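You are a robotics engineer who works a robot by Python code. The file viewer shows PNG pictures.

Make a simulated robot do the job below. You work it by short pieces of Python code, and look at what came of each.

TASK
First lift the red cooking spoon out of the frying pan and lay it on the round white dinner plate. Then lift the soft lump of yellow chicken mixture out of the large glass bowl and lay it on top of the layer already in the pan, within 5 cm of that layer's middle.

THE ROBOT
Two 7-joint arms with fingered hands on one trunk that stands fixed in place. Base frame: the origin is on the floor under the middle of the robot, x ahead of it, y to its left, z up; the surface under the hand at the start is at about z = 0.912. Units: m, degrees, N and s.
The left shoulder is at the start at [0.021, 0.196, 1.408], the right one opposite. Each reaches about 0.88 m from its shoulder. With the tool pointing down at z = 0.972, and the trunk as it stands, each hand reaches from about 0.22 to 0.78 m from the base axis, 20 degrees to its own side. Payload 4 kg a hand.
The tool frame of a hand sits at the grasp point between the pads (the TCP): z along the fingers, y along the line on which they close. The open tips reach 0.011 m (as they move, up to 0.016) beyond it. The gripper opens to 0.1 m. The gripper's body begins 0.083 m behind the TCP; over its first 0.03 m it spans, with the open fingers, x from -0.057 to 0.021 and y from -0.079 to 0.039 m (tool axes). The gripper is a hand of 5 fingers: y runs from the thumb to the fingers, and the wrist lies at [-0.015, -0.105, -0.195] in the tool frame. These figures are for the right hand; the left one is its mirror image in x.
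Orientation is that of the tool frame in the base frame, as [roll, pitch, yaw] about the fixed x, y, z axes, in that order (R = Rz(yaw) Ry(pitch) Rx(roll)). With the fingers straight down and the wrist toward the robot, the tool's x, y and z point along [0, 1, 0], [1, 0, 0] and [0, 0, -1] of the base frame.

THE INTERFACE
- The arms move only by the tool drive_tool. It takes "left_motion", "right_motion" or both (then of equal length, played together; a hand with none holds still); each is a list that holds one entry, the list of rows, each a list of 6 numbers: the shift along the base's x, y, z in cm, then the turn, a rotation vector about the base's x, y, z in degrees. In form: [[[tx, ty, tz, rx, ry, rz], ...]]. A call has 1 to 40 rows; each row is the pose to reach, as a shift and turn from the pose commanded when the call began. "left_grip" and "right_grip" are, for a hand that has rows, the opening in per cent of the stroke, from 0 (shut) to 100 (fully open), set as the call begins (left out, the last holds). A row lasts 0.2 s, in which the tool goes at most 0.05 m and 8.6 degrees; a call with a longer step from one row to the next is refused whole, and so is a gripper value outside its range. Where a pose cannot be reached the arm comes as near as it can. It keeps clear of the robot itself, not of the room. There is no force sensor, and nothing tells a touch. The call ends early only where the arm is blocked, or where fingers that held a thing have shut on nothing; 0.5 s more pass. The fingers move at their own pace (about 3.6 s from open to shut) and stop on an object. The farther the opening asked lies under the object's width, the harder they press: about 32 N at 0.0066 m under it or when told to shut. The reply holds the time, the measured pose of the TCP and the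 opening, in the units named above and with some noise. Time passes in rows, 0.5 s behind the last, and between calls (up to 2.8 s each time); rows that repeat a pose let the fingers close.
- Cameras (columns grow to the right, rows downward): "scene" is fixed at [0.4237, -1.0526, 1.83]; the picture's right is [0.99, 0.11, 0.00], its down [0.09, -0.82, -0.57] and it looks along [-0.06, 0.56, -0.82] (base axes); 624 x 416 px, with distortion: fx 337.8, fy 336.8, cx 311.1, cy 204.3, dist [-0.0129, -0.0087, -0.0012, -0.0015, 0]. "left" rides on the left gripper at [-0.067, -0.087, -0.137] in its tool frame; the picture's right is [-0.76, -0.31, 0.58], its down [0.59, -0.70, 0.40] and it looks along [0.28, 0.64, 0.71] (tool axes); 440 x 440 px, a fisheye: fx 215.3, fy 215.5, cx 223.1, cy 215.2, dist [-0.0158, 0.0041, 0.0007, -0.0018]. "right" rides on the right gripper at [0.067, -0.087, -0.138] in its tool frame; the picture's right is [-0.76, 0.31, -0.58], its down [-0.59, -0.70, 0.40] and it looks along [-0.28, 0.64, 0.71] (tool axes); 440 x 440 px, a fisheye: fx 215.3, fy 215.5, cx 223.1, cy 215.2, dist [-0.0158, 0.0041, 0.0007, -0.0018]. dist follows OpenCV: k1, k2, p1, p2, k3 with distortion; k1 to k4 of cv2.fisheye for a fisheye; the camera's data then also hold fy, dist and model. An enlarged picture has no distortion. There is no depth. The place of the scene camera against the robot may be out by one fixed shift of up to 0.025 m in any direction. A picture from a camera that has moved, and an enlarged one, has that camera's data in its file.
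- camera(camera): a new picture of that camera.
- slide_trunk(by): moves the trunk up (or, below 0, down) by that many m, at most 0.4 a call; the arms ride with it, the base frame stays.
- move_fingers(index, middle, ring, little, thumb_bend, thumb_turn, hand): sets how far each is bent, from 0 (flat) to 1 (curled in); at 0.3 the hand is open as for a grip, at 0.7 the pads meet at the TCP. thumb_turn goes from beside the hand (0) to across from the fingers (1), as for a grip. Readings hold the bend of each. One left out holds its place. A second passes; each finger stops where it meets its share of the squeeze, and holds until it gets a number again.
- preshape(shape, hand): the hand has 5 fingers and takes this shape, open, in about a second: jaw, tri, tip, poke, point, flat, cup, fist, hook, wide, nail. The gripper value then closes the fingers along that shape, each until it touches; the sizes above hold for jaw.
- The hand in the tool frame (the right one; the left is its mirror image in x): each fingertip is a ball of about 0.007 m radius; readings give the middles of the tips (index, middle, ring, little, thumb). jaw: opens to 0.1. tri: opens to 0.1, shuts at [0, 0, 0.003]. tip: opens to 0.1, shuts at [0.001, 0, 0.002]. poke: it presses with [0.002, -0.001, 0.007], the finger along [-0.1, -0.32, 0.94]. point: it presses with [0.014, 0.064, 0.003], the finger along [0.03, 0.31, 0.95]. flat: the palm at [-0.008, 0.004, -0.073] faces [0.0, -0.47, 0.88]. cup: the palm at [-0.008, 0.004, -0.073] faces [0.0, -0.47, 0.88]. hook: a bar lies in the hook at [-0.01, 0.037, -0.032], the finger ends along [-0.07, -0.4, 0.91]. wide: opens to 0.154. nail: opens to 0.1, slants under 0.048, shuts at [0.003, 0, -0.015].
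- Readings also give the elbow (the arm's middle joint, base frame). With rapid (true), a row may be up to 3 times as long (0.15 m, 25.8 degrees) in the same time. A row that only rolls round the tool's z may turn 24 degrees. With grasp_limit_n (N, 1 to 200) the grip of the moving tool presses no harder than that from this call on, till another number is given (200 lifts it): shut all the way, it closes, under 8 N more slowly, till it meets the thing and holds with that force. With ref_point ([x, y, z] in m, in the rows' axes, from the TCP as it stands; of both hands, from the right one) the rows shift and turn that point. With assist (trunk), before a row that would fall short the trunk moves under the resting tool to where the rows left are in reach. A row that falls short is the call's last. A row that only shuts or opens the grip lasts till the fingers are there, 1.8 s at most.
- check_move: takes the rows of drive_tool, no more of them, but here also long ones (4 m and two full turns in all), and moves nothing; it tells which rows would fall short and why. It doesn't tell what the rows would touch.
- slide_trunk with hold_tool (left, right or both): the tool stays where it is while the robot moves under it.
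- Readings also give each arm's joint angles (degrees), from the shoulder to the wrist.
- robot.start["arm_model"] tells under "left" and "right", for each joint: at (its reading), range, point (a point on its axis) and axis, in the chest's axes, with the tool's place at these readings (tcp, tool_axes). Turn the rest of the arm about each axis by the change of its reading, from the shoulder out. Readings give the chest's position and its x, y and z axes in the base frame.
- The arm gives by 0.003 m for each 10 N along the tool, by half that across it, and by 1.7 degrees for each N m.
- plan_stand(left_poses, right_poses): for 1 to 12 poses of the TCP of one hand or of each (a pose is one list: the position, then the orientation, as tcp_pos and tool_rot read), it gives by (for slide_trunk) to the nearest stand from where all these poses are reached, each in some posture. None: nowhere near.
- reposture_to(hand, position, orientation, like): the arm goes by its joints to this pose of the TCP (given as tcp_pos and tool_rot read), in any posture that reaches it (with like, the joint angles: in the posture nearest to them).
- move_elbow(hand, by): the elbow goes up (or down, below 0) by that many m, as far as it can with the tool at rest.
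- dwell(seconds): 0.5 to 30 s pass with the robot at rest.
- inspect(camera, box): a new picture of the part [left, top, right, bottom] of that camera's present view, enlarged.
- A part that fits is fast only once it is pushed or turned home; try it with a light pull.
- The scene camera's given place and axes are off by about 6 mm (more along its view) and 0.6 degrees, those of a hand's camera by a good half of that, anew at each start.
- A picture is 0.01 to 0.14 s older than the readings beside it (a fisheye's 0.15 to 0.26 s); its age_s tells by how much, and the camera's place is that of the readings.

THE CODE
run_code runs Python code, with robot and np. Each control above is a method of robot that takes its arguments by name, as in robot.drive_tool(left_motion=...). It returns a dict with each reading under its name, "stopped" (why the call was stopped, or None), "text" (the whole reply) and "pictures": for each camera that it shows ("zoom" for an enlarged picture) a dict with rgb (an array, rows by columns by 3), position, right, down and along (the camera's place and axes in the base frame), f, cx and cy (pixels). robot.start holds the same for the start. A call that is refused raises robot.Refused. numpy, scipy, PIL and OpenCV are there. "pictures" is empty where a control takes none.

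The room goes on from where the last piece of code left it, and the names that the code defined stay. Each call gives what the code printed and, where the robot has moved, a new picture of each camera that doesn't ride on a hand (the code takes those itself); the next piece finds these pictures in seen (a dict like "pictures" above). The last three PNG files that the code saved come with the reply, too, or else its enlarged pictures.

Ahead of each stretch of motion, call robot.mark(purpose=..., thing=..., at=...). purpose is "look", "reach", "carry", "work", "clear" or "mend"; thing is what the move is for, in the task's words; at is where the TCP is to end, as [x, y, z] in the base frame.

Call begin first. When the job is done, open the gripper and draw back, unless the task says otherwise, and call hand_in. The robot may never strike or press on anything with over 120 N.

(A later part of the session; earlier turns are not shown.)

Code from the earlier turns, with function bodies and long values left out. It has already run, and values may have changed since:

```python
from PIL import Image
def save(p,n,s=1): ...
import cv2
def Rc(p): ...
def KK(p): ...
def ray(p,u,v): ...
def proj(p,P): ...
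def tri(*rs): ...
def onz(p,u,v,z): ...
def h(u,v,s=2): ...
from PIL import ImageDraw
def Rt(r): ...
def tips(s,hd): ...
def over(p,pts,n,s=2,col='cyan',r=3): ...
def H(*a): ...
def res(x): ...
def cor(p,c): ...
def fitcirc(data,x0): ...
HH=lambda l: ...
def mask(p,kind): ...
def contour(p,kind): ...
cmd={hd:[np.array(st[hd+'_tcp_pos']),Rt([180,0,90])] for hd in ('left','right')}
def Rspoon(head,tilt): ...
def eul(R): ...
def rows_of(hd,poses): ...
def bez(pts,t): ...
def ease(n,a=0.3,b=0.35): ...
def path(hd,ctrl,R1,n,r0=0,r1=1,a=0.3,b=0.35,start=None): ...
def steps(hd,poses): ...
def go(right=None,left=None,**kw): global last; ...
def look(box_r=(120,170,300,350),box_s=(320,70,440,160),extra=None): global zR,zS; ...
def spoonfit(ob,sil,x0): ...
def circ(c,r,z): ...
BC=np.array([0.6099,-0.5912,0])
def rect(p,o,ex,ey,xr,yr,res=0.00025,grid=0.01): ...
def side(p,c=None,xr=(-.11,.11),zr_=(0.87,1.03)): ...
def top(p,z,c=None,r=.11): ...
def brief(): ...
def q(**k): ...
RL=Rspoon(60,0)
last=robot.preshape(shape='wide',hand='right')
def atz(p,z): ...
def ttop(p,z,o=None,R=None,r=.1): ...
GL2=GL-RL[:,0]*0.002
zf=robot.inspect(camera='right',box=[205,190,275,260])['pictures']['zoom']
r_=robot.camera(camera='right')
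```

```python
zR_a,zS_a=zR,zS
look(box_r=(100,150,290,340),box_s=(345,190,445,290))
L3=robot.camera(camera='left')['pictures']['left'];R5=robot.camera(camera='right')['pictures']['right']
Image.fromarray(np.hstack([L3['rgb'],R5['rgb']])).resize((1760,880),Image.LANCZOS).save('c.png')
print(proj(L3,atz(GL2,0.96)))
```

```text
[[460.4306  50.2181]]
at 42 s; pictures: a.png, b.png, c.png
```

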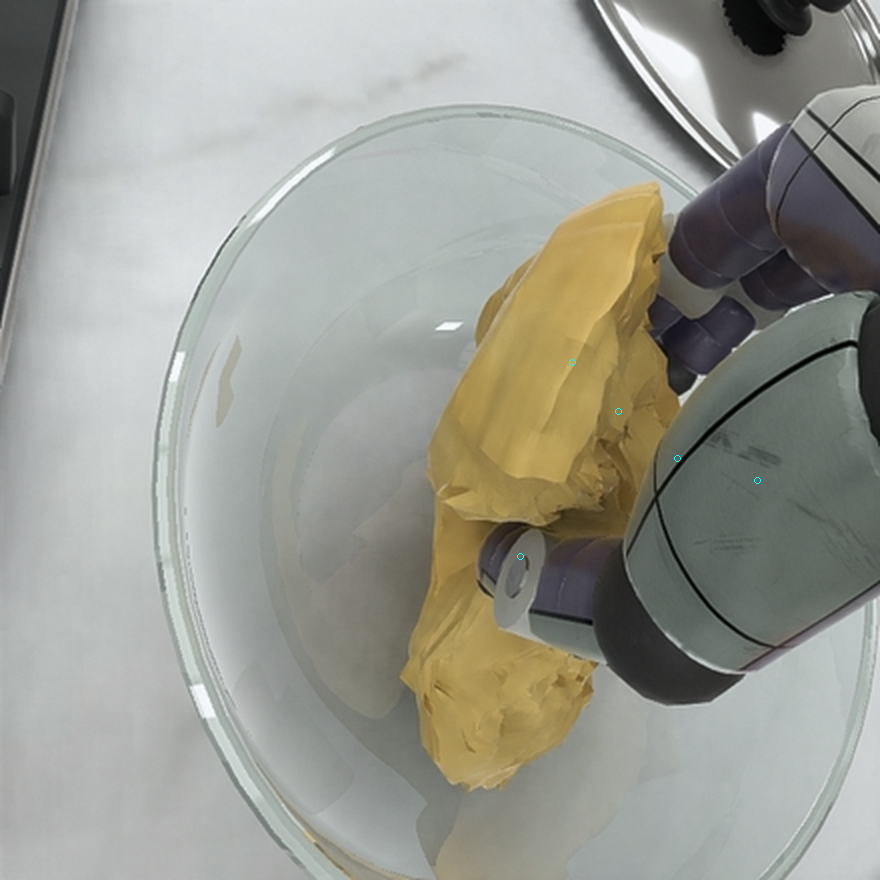

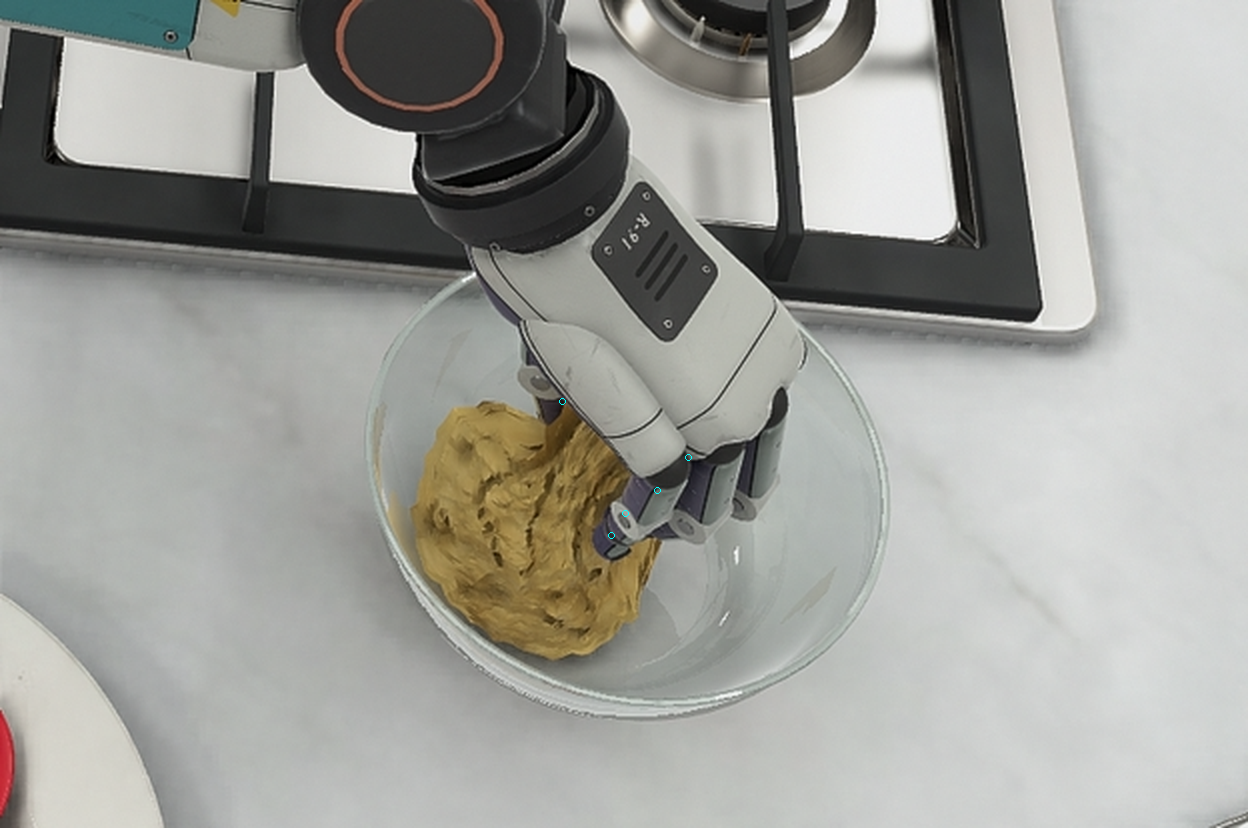

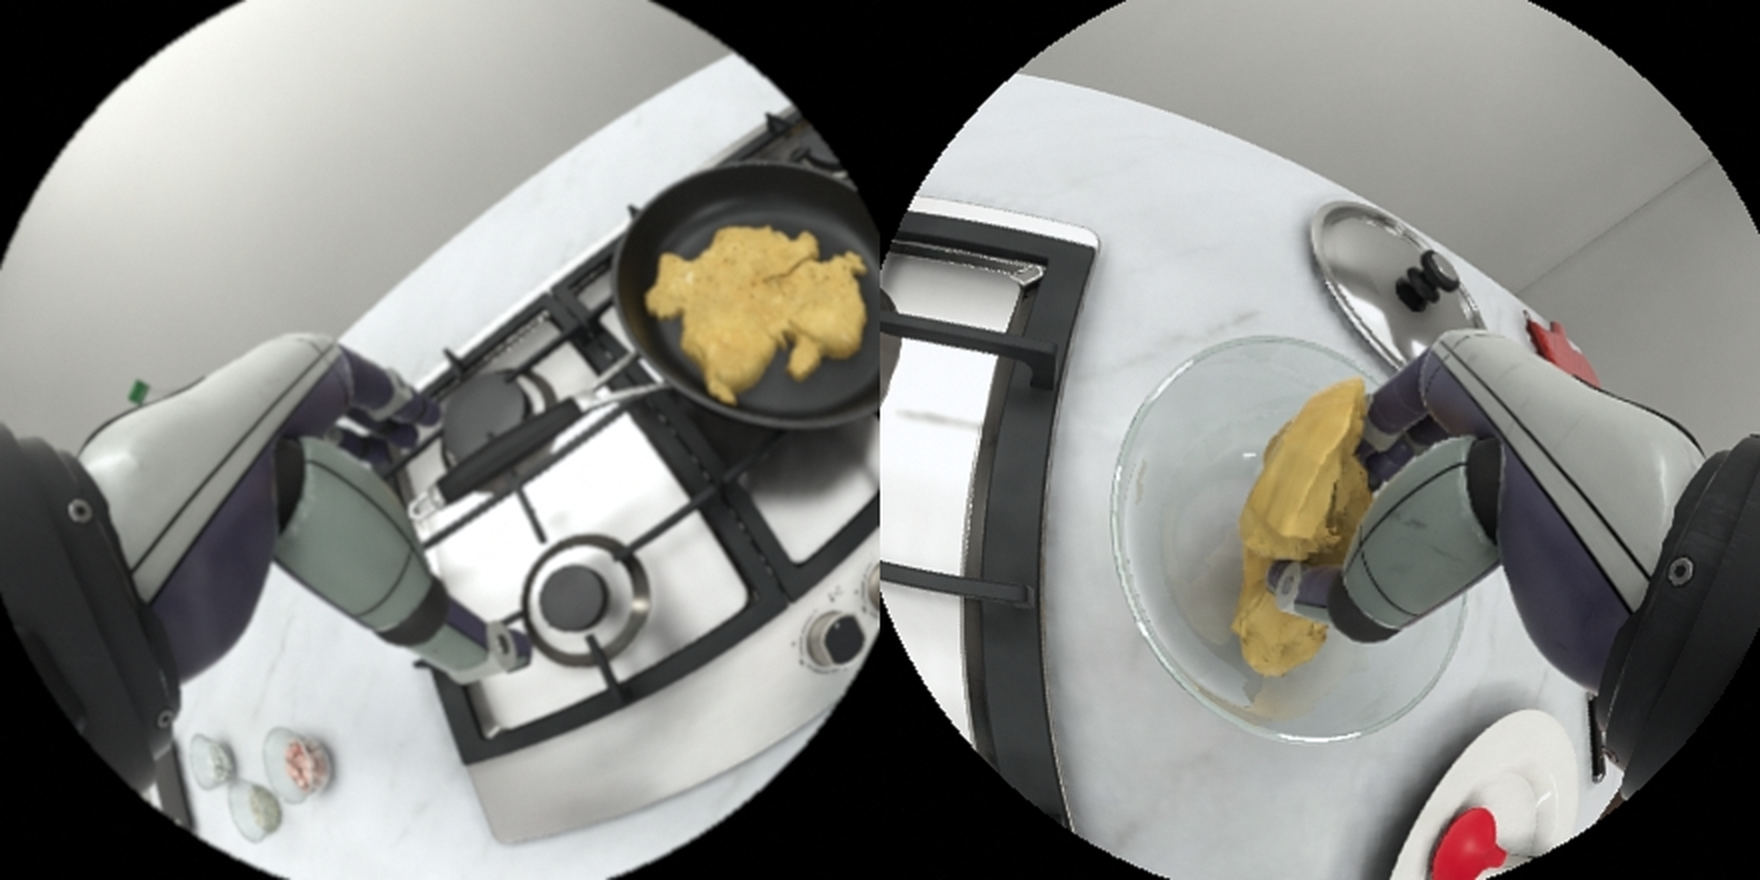

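```python
q(right=path('right',[atz(GL2,1.085)],RL,8,a=0.5,b=0.4))
look(box_r=(100,150,290,340),box_s=(345,170,465,290),extra=circ(BC,0.0878,0.982))
```

```text
stopped None t 44.0 tcp [0.6138, -0.5804, 1.0852] [179.9, 0.1, 60.1] gap 0.0298 wide [0.54, 0.56, 0.56, 0.57, 0.56, 1.0] 
 tips [[0.0063, 0.0261, 0.0047], [-0.0114, 0.0238, 0.0038], [-0.0285, 0.025, 0.0003], [-0.0431, 0.0268, -0.011], [0.0, -0.0251, 0.0031]] 
 joints [69.5, 61.7, -51.4, 62.4, 55.6, -68.0, 27.0] elbow [0.2033, -0.486, 1.2249]
at 44 s; pictures: scene, a.png, b.png
```

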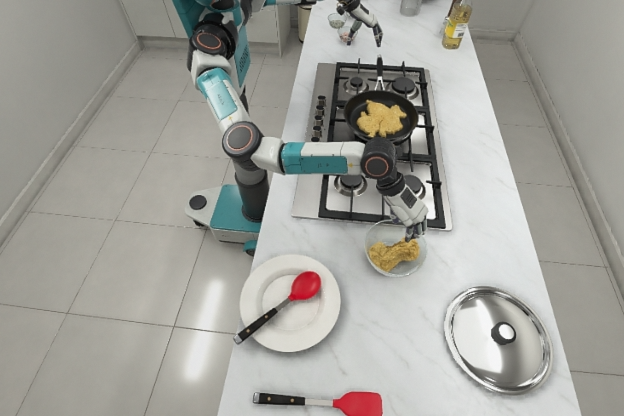

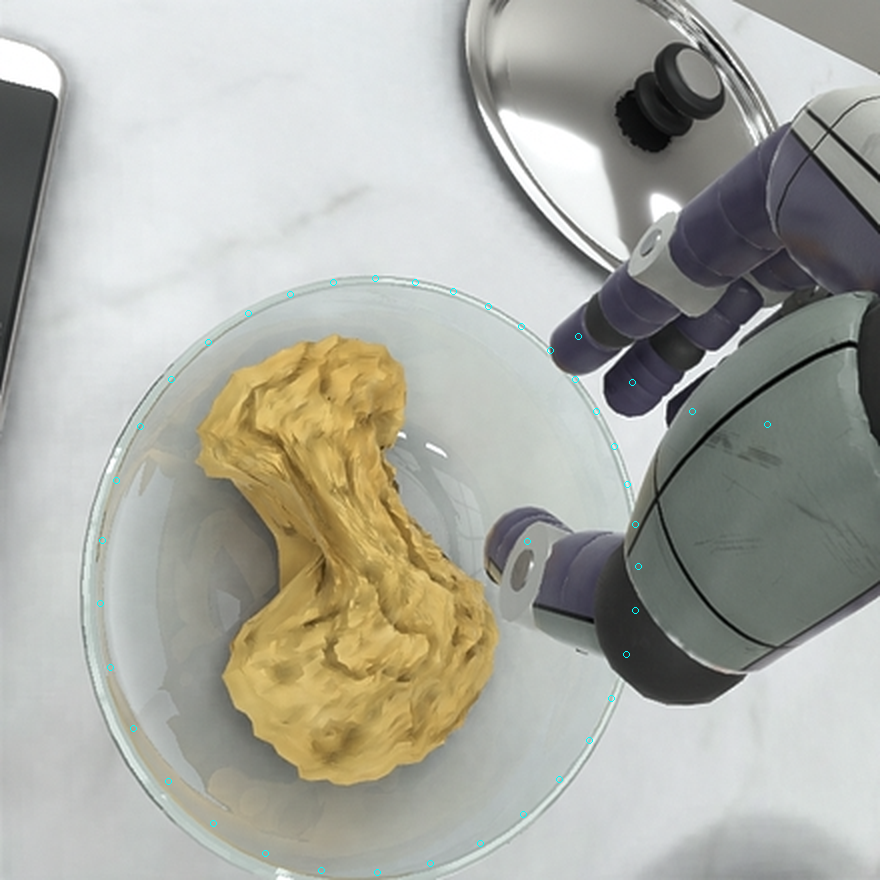

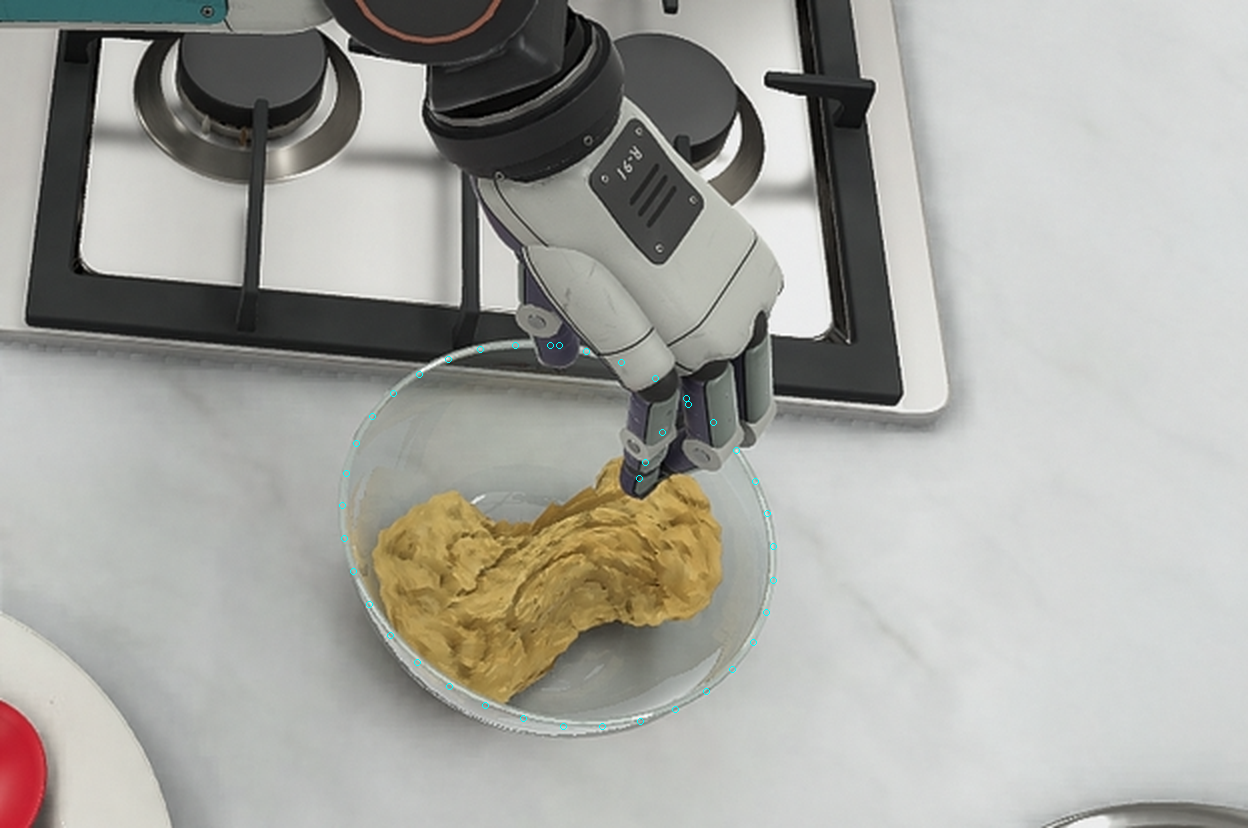

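```python
zA=cor(robot.inspect(camera='right',box=[130,215,225,320])['pictures']['zoom'],'r')
zB=cor(robot.inspect(camera='scene',box=[360,228,428,280])['pictures']['zoom'],'s')
save(zA,'a.png',2);save(zB,'b.png',2)
r=0.09;res_=0.0005
def warp(p,z):
    return np.asarray(rect(p,np.array([BC[0],BC[1],z]),np.array([1.,0,0]),np.array([0,1.,0]),(-r,r),(-r,r),res=res_,grid=0))
def ymask(im):
    hsv=cv2.cvtColor(im,cv2.COLOR_RGB2HSV).astype(int);return (hsv[...,0]>14)&(hsv[...,0]<32)&(hsv[...,1]>100)&(hsv[...,2]>50)
def sweep(pa,pb,zs_):
    S=[];V=[]
    for z in zs_:
        a,b=warp(pa,z),warp(pb,z);m=ymask(a)&ymask(b)
        def f(i):
            g=np.log(i.astype(np.float32).mean(2)+5);g=cv2.GaussianBlur(g,(0,0),1.2);return g-cv2.GaussianBlur(g,(0,0),8)
        a,b=f(a),f(b);B=lambda x:cv2.GaussianBlur(x,(0,0),9)
        S.append(np.where(m,B(a*b)/np.sqrt(B(a*a)*B(b*b)+1e-9),-1));V.append(m)
    return np.array(S),np.array(V)
zs_=np.arange(0.914,0.985,0.001)
S,V=sweep(zA,zB,zs_)
Hm=zs_[S.argmax(0)];conf=S.max(0)
print('     '+' '.join('%3d'%x for x in range(-8,9)))
for y in range(6,-8,-1):
    print('%3d: '%y+' '.join(('%3d'%round((Hm[i,j]-0.9)*1000) if conf[i,j]>0.35 else ('  ?' if conf[i,j]>-1 else '  .')) for x in range(-8,9) for i,j in [(int((r-y/100)/res_),int((x/100+r)/res_))]))
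a=top(zA,0.938,r=.09);b=top(zB,0.938,r=.09);Image.fromarray(np.hstack([a,b])).save('c.png')
```

```text
-8  -7  -6  -5  -4  -3  -2  -1   0   1   2   3   4   5   6   7   8
  6:   .   .   .   .   .   .   .   .   .   .   .   .   .   .   .   .   .
  5:   .   .   .   .   .   .   .   .   .   .   .   ?   ?   ?   ?   .   .
  4:   .   .   .   .   ?   ?   .   .   .   .   ?  50   ?   ?   ?  15   .
  3:   .   .   .   ?   ?   ?  14   .   .  25  26  51   ?  54  56  56   ?
  2:   .   .   .   ?   ?  40  42  41   ?  56  29  58  50  52  54  57   ?
  1:   .   .   .   ?   ?  40  45   ?  55  57  58   ?  60  82  53  53   ?
  0:   .   .   .   ?   ?  44  45  54  58  58  28  28  49  49  49  49   .
 -1:   .   .   .   ?   ?  46  45  54  57   ?   ?  22  31  38   ?   ?   .
 -2:   .   .   .   ?   ?  48  49  51  27   ?   .   .   .   .   .   .   .
 -3:   .   .   ?   ?   ?  44  47  37   ?   ?   .   .   .   .   .   .   .
 -4:   .   .   .   ?  41   ?  34   ?   ?   .   .   .   .   .   .   .   .
 -5:   .   .   .   .   .   ?   ?   ?   .   .   .   .   .   .   .   .   .
 -6:   .   .   .   .   .   .   .   .   .   .   .   .   .   .   .   .   .
 -7:   .   .   .   .   .   .   .   .   .   .   .   .   .   .   .   .   .
at 44 s; pictures: a.png, b.png, c.png
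```

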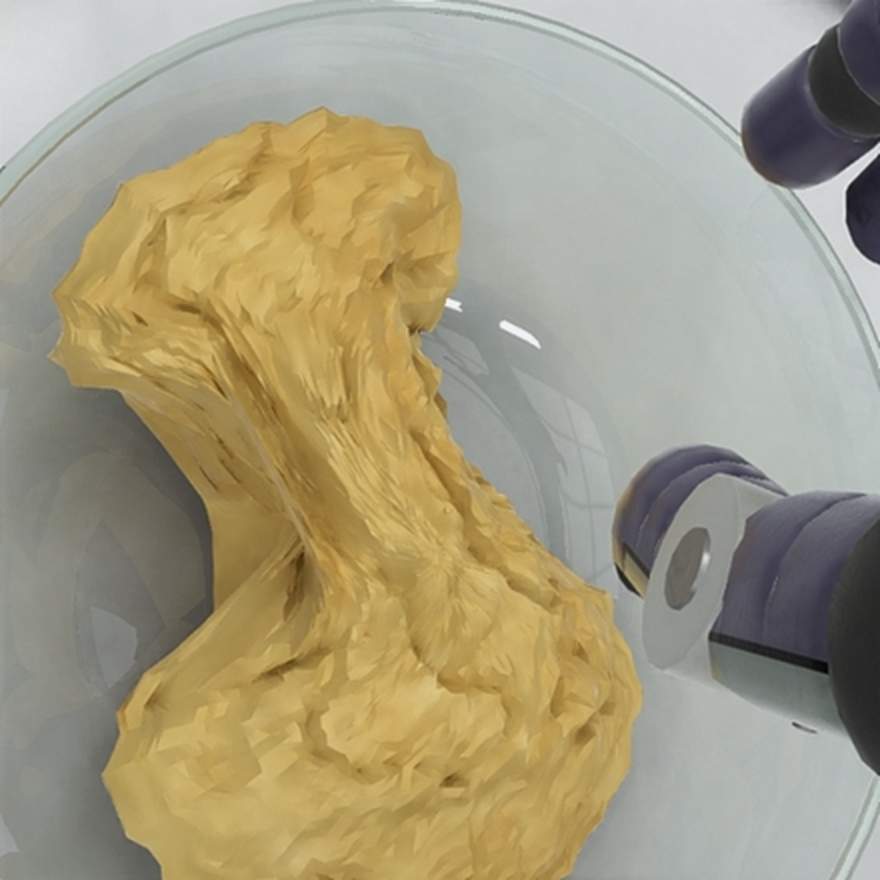

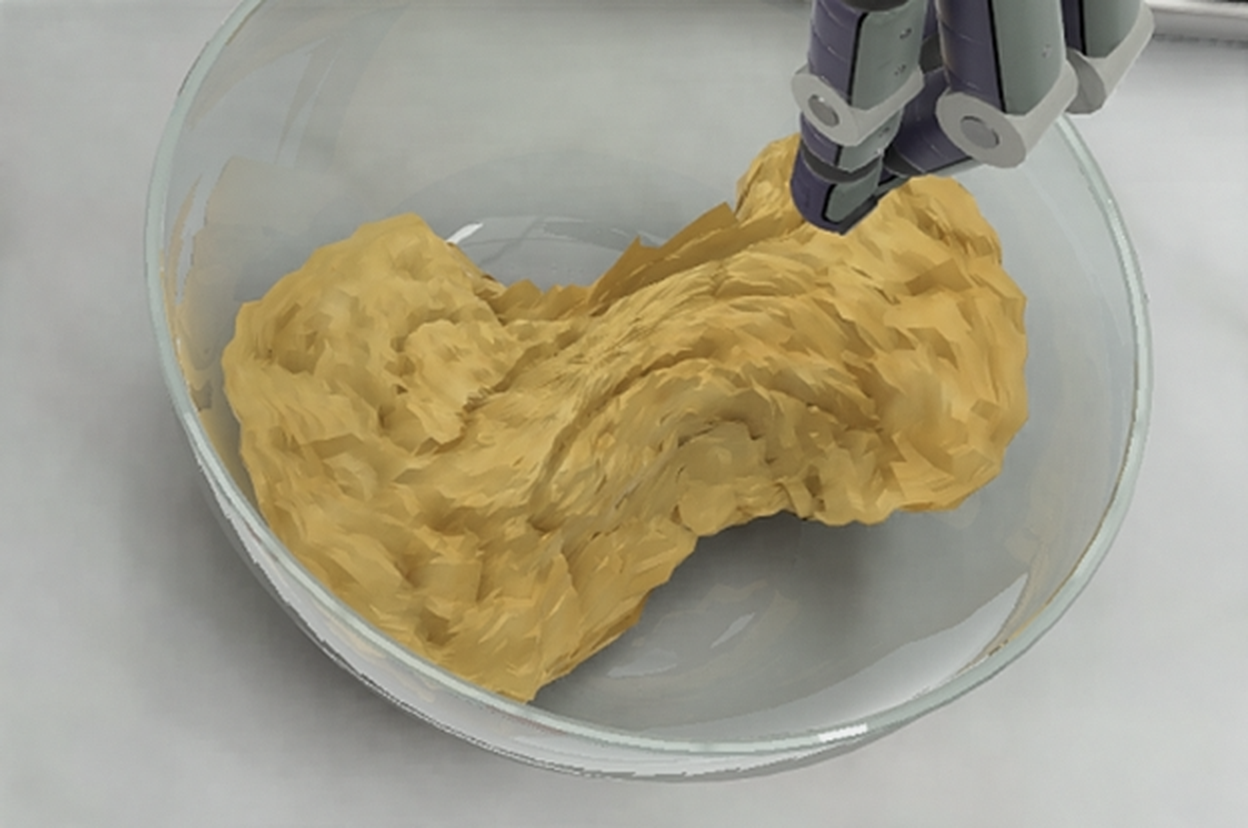

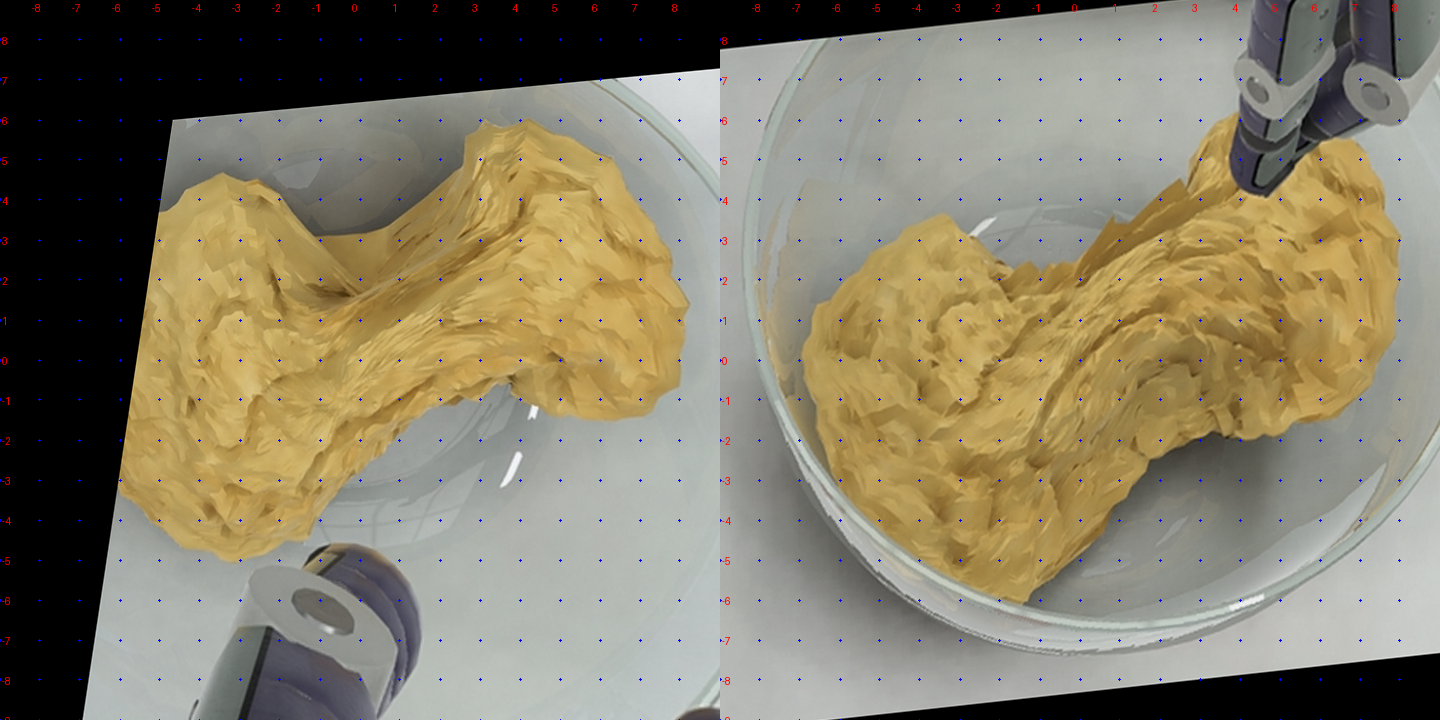

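```python
print('pole',tri(ray(zA,*h(455,600)),ray(zB,*h(590,382))))
zA=cor(robot.inspect(camera='right',box=[115,215,240,345])['pictures']['zoom'],'r')
RL3=Rspoon(22,0)
GL3=BC+np.array([0.0025,0.004,0]);GL3[2]=0.9275
ims=[]
for p in (zA,zB):
    im=ttop(p,0.926,o=GL3,R=RL3,r=.09);d_=ImageDraw.Draw(im)
    for x_,y_ in [(0.006,0.051),(-0.011,0.052),(-0.027,0.052),(-0.043,0.05),(0,-0.052),(0,0)]:
        u,v=(y_+.09)/0.00025,(.09-x_)/0.00025;d_.ellipse([u-28,v-28,u+28,v+28],outline='red')
    ims.append(np.asarray(im))
Image.fromarray(np.hstack(ims)).save('a.png')
for p in (zA,zB):
    m=ymask(np.asarray(rect(p,atz(GL3,0.938),RL3[:,1],RL3[:,0],(-.1,.1),(-.1,.1),res=0.001,grid=0)));ii,jj=np.nonzero(m);print('area centroid x,y',0.1-ii.mean()*.001,jj.mean()*.001-.1,len(ii))
pr=path('right',[atz(GL3,1.02),atz(GL3,0.98),atz(GL3,0.934)],RL3,12,r1=0.65,a=0.35,b=0.5)
print(steps('right',pr),robot.check_move(right_motion=[rows_of('right',pr+[(GL3,RL3),(atz(GL3,1.09),RL3)])])['text'])
```

```text
pole (array([ 0.6002, -0.5963,  0.9565]), [0.0043, 0.0043])
area centroid x,y 9.224868792895302e-05 -0.003454582155833663 9908
area centroid x,y -0.0001927782162588626 0.0038668113654301423 10136
(np.float64(0.018164898397148892), np.float64(7.027373811939583)) every row is in reach
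right fingertips at the last pose, as now bent (base frame): [[0.629, -0.609, 1.086], [0.612, -0.613, 1.086], [0.597, -0.621, 1.09], [0.583, -0.627, 1.101], [0.603, -0.562, 1.087]]
at 44 s; pictures: scene, a.png
```

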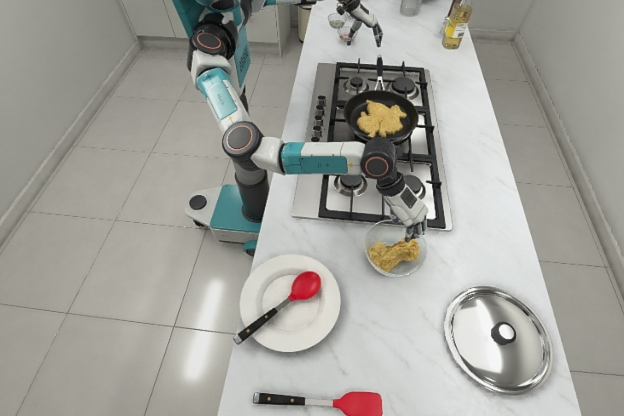

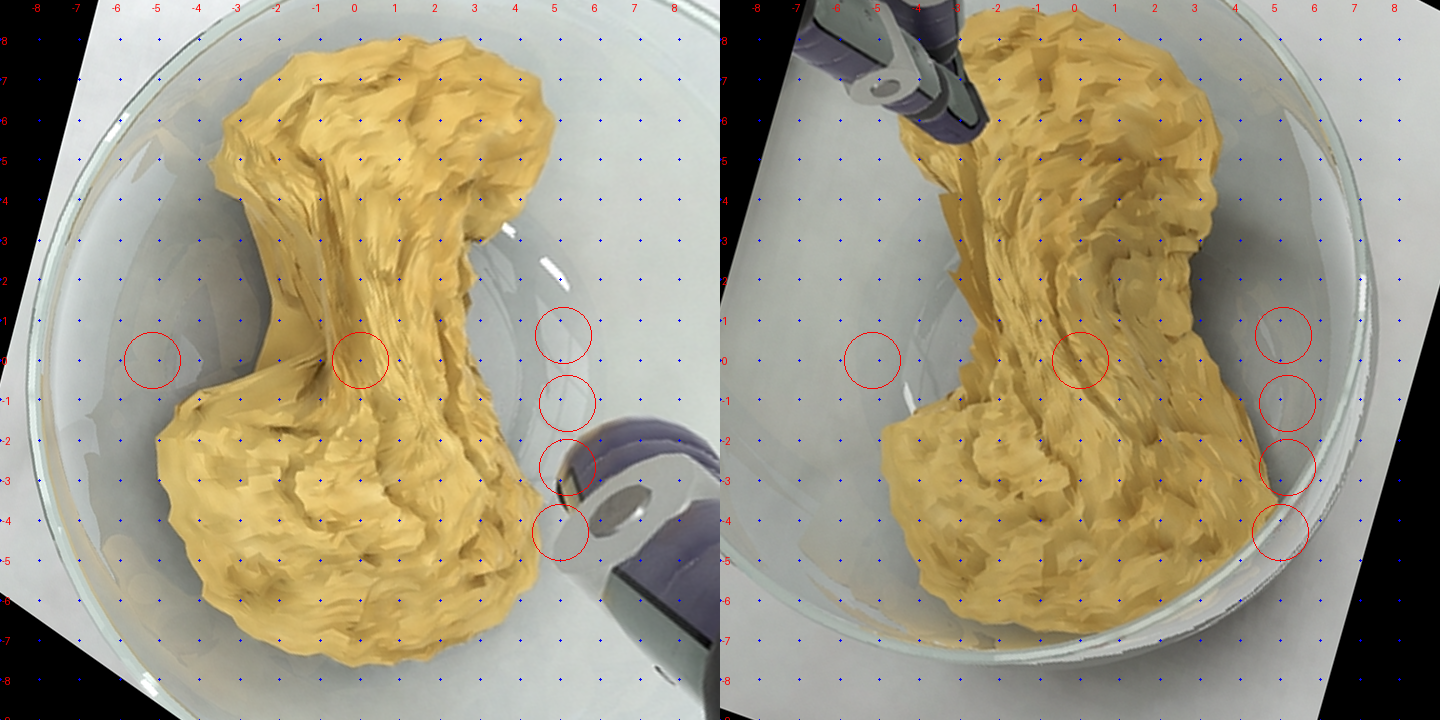

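```python
GL3=GL3+RL3[:,1]*0.001-np.array([0.001,0,0])
pr=path('right',[atz(GL3,1.02),atz(GL3,0.98),atz(GL3,0.935)],RL3,12,r1=0.65,a=0.35,b=0.5)
robot.mark(purpose='mend',thing='soft lump of yellow chicken mixture',at=[float(v) for v in GL3])
q(right=pr,right_grip=58)
look(box_r=(100,150,290,340),box_s=(345,200,445,290),extra=circ(BC,0.0878,0.982))
ttop(cor(zR,'r'),0.926,o=GL3,R=RL3).save('c.png')
```

```text
stopped None t 46.7 tcp [0.6117, -0.5879, 0.9354] [-179.9, -0.2, 21.9] gap 0.0892 wide [0.34, 0.34, 0.34, 0.34, 0.35, 0.98] 
 tips [[0.0066, 0.0506, 0.0009], [-0.0113, 0.0501, 0.004], [-0.028, 0.052, 0.0008], [-0.0436, 0.0497, -0.0195], [0.0008, -0.0515, 0.0032]] 
 joints [62.2, 49.4, -57.5, 48.9, 35.2, -69.6, 71.2] elbow [0.2492, -0.4372, 1.1731]
at 47 s; pictures: scene, a.png, b.png, c.png
```

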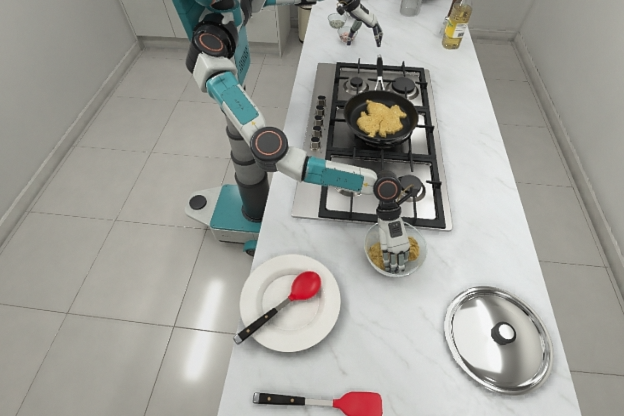

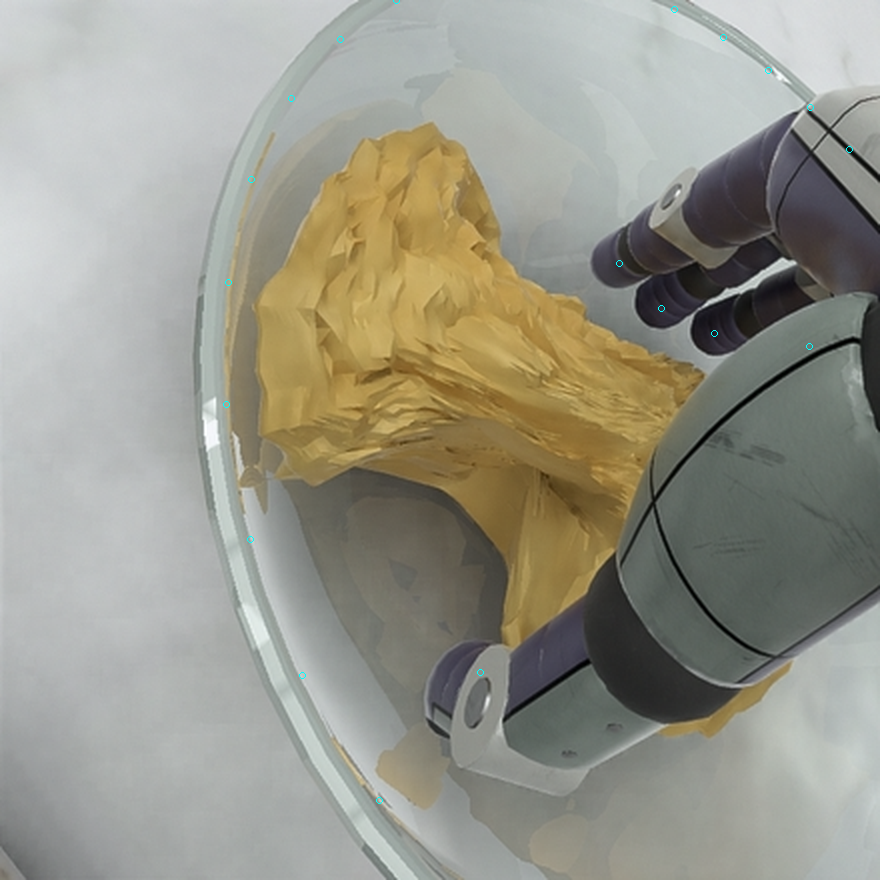

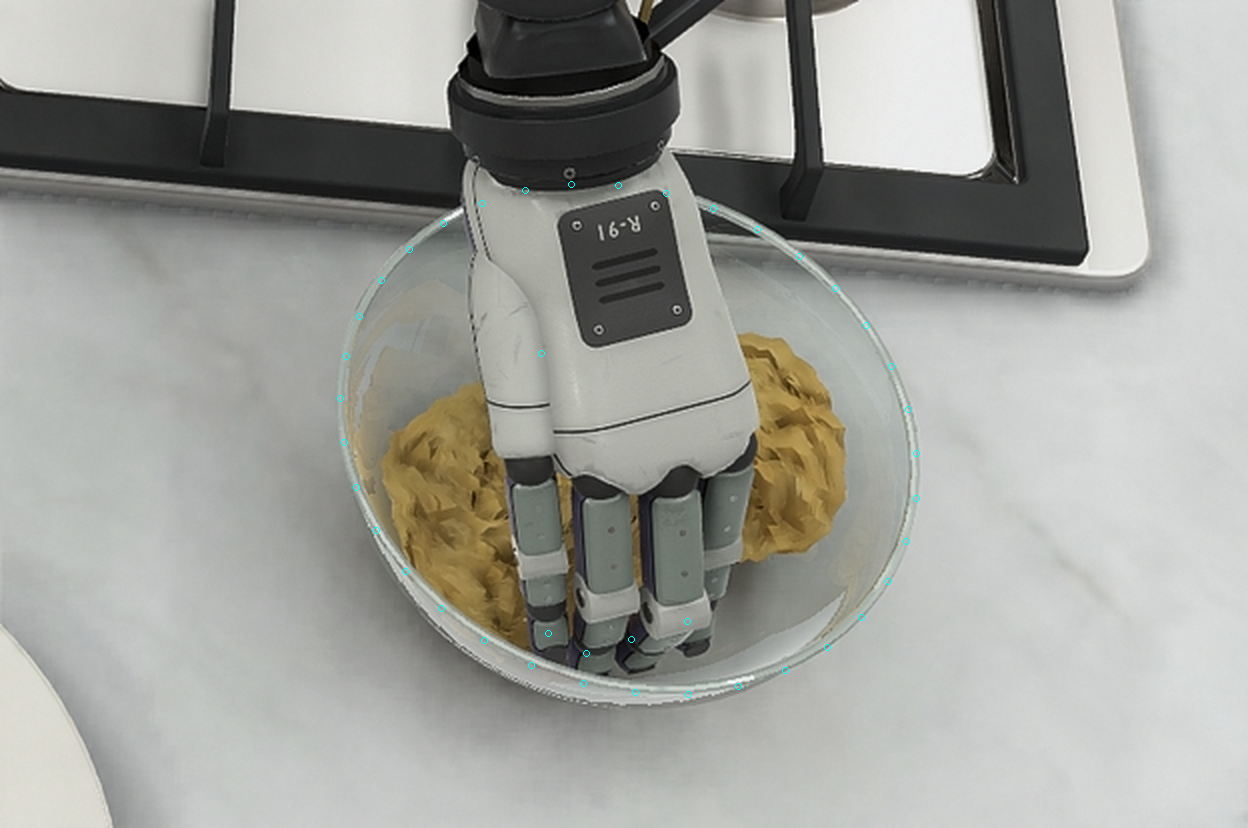

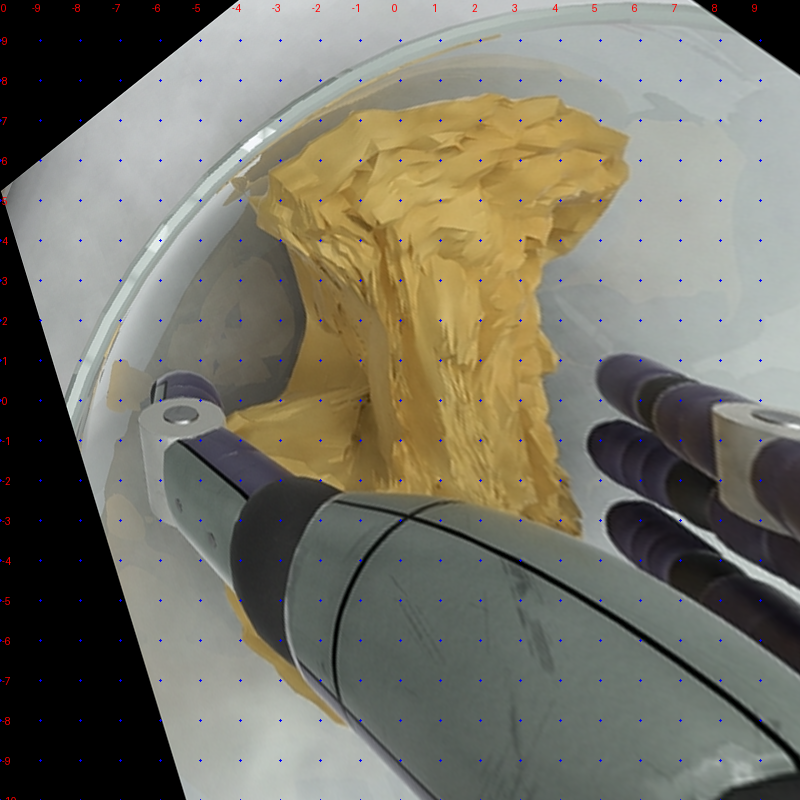

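```python
GL3=GL3+RL3[:,0]*0.002
q(right=[(atz(GL3,z),RL3) for z in (0.933,0.9305,0.9285,0.927)],right_grip=42,grasp_limit_n=15)
look(box_r=(100,150,290,340),box_s=(345,200,445,290),extra=circ(BC,0.0878,0.982))
```

```text
stopped None t 48.0 tcp [0.6134, -0.5853, 0.9277] [180.0, -0.1, 21.9] gap 0.0623 wide [0.5, 0.44, 0.45, 0.47, 0.45, 1.0] 
 tips [[0.0056, 0.0318, 0.0048], [-0.0106, 0.0391, 0.0041], [-0.0281, 0.0388, 0.0004], [-0.0438, 0.038, -0.0138], [0.0004, -0.0324, 0.0024]] 
 joints [61.7, 48.7, -57.6, 47.9, 34.7, -68.7, 71.7] elbow [0.2492, -0.4383, 1.169]
at 48 s; pictures: scene, a.png, b.png
```

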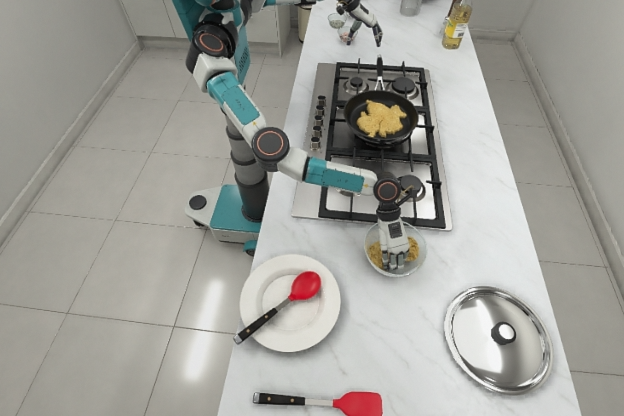

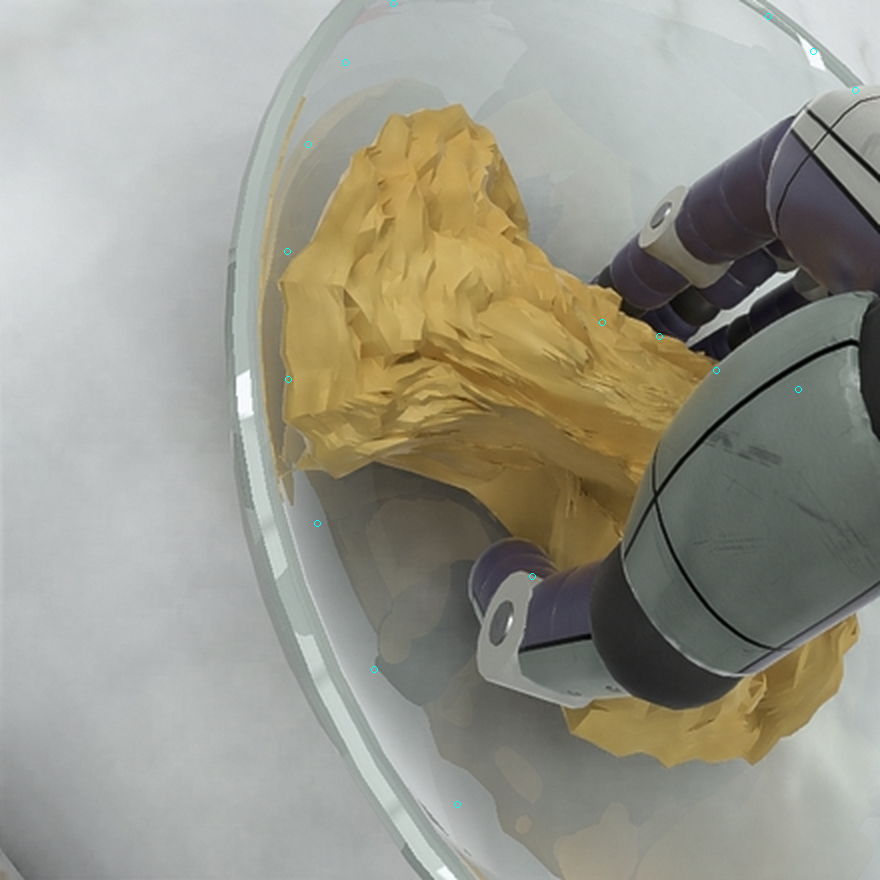

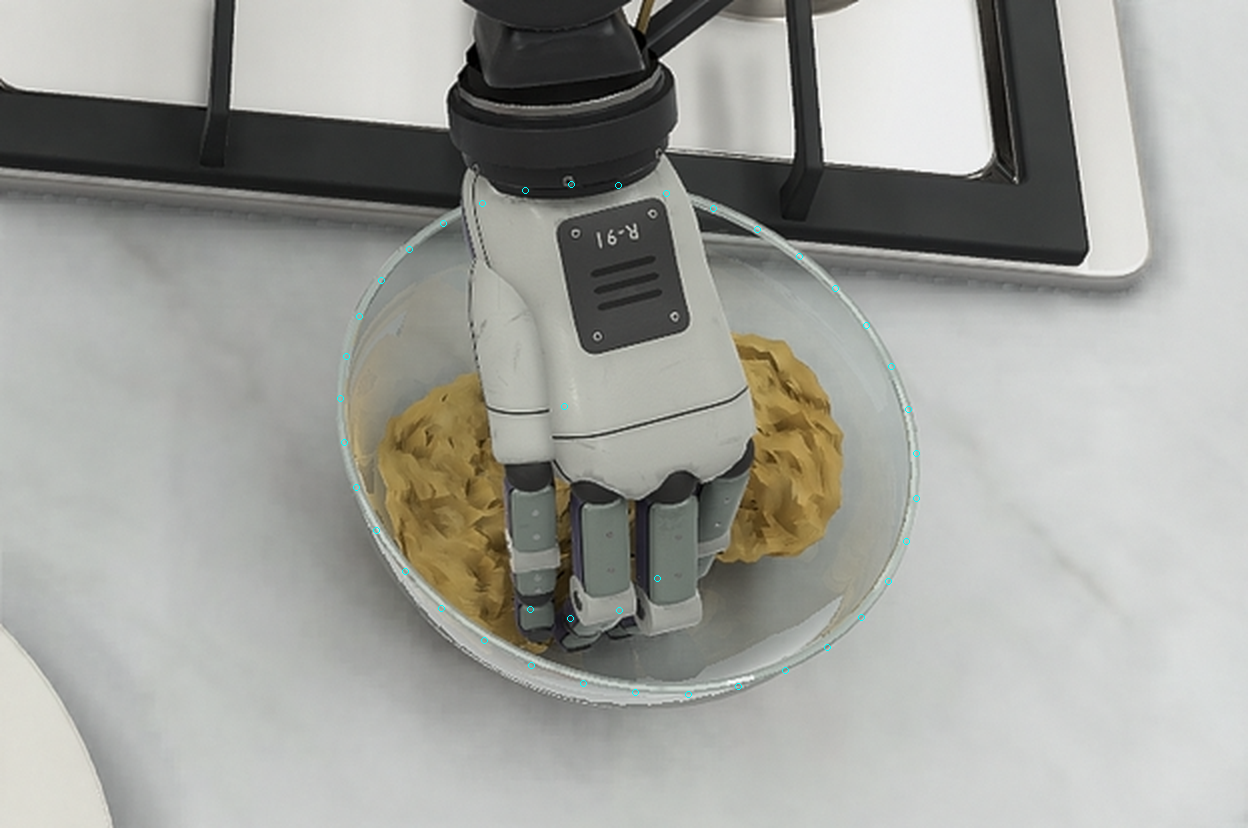

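```python
last=robot.move_fingers(index=0.72,middle=0.72,ring=0.54,thumb_bend=0.72,hand='right');brief()
look(box_r=(100,150,290,340),box_s=(345,200,445,290),extra=circ(BC,0.0878,0.982))
```

```text
stopped None t 49.6 tcp [0.6142, -0.5871, 0.928] [179.8, -0.1, 21.8] gap 0.0239 fingers [0.59, 0.53, 0.52, 0.44, 0.63, 1.0] 
 tips [[0.0073, 0.0179, 0.004], [-0.0121, 0.0272, 0.006], [-0.0273, 0.0293, 0.0003], [-0.0422, 0.0407, -0.0148], [0.0026, -0.0195, 0.0041]] 
 joints [61.8, 48.7, -57.6, 47.7, 34.6, -68.7, 71.6] elbow [0.2493, -0.4383, 1.1687]
at 50 s; pictures: scene, a.png, b.png
```

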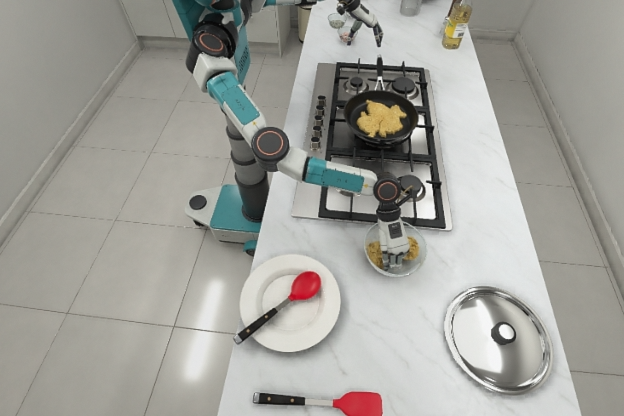

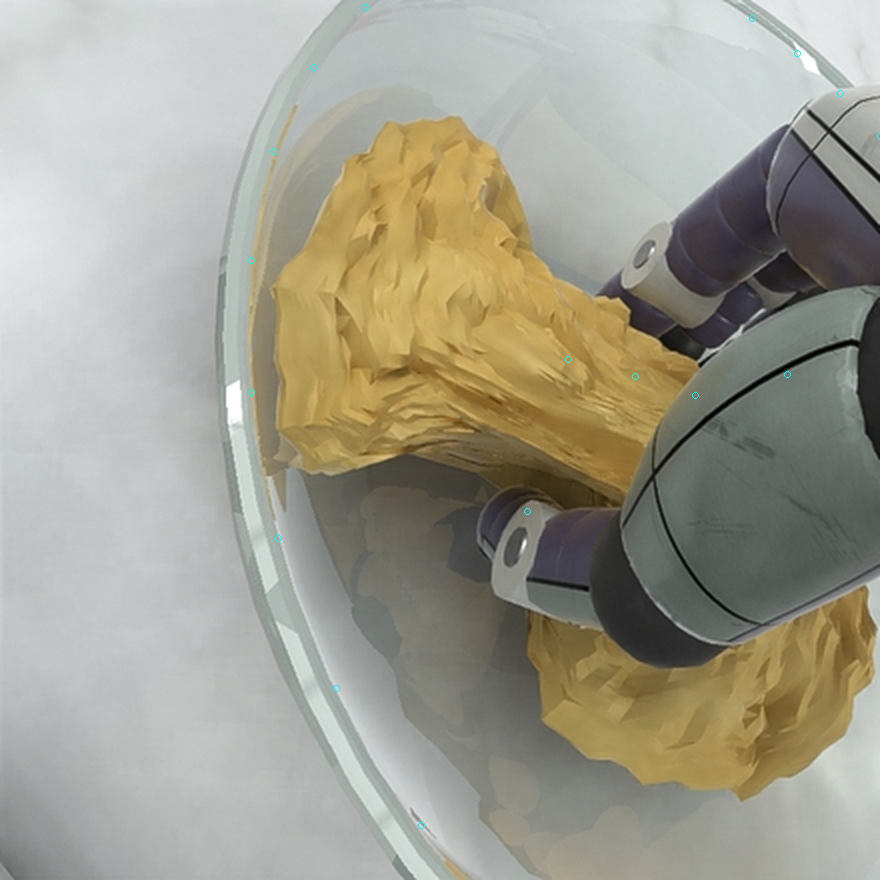

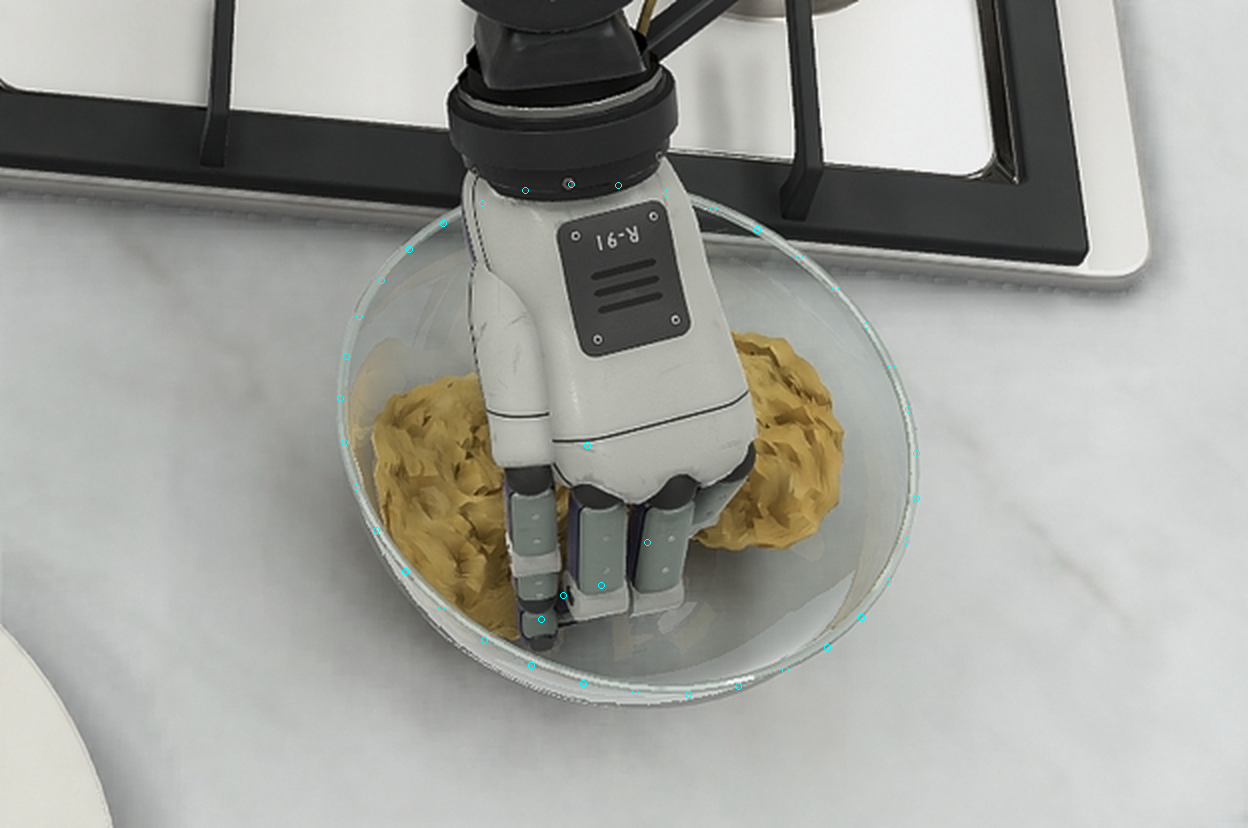

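```python
zR_g3=robot.inspect(camera='right',box=[100,150,290,340])['pictures']['zoom'];save(zR_g3,'c.png',2)
robot.mark(purpose='carry',thing='soft lump of yellow chicken mixture',at=[0.578,-0.044,0.99])
q(right=path('right',[atz(GL3,0.962)],RL3,6,a=0.5,b=0.3))
look(box_r=(100,150,290,340),box_s=(345,200,445,290),extra=circ(BC,0.0878,0.982))
```

```text
stopped None t 52.1 tcp [0.6144, -0.5866, 0.9615] [-179.9, -0.1, 22.0] gap 0.0138 fingers [0.67, 0.59, 0.54, 0.44, 0.63, 1.0] 
 tips [[0.007, 0.011, 0.0035], [-0.0118, 0.0189, 0.0072], [-0.0278, 0.0286, -0.0006], [-0.0422, 0.0407, -0.0148], [0.0021, -0.0179, 0.0035]] 
 joints [64.8, 51.0, -59.3, 51.4, 36.6, -72.2, 71.2] elbow [0.2509, -0.447, 1.1851]
at 52 s; pictures: scene, c.png, a.png, b.png
```

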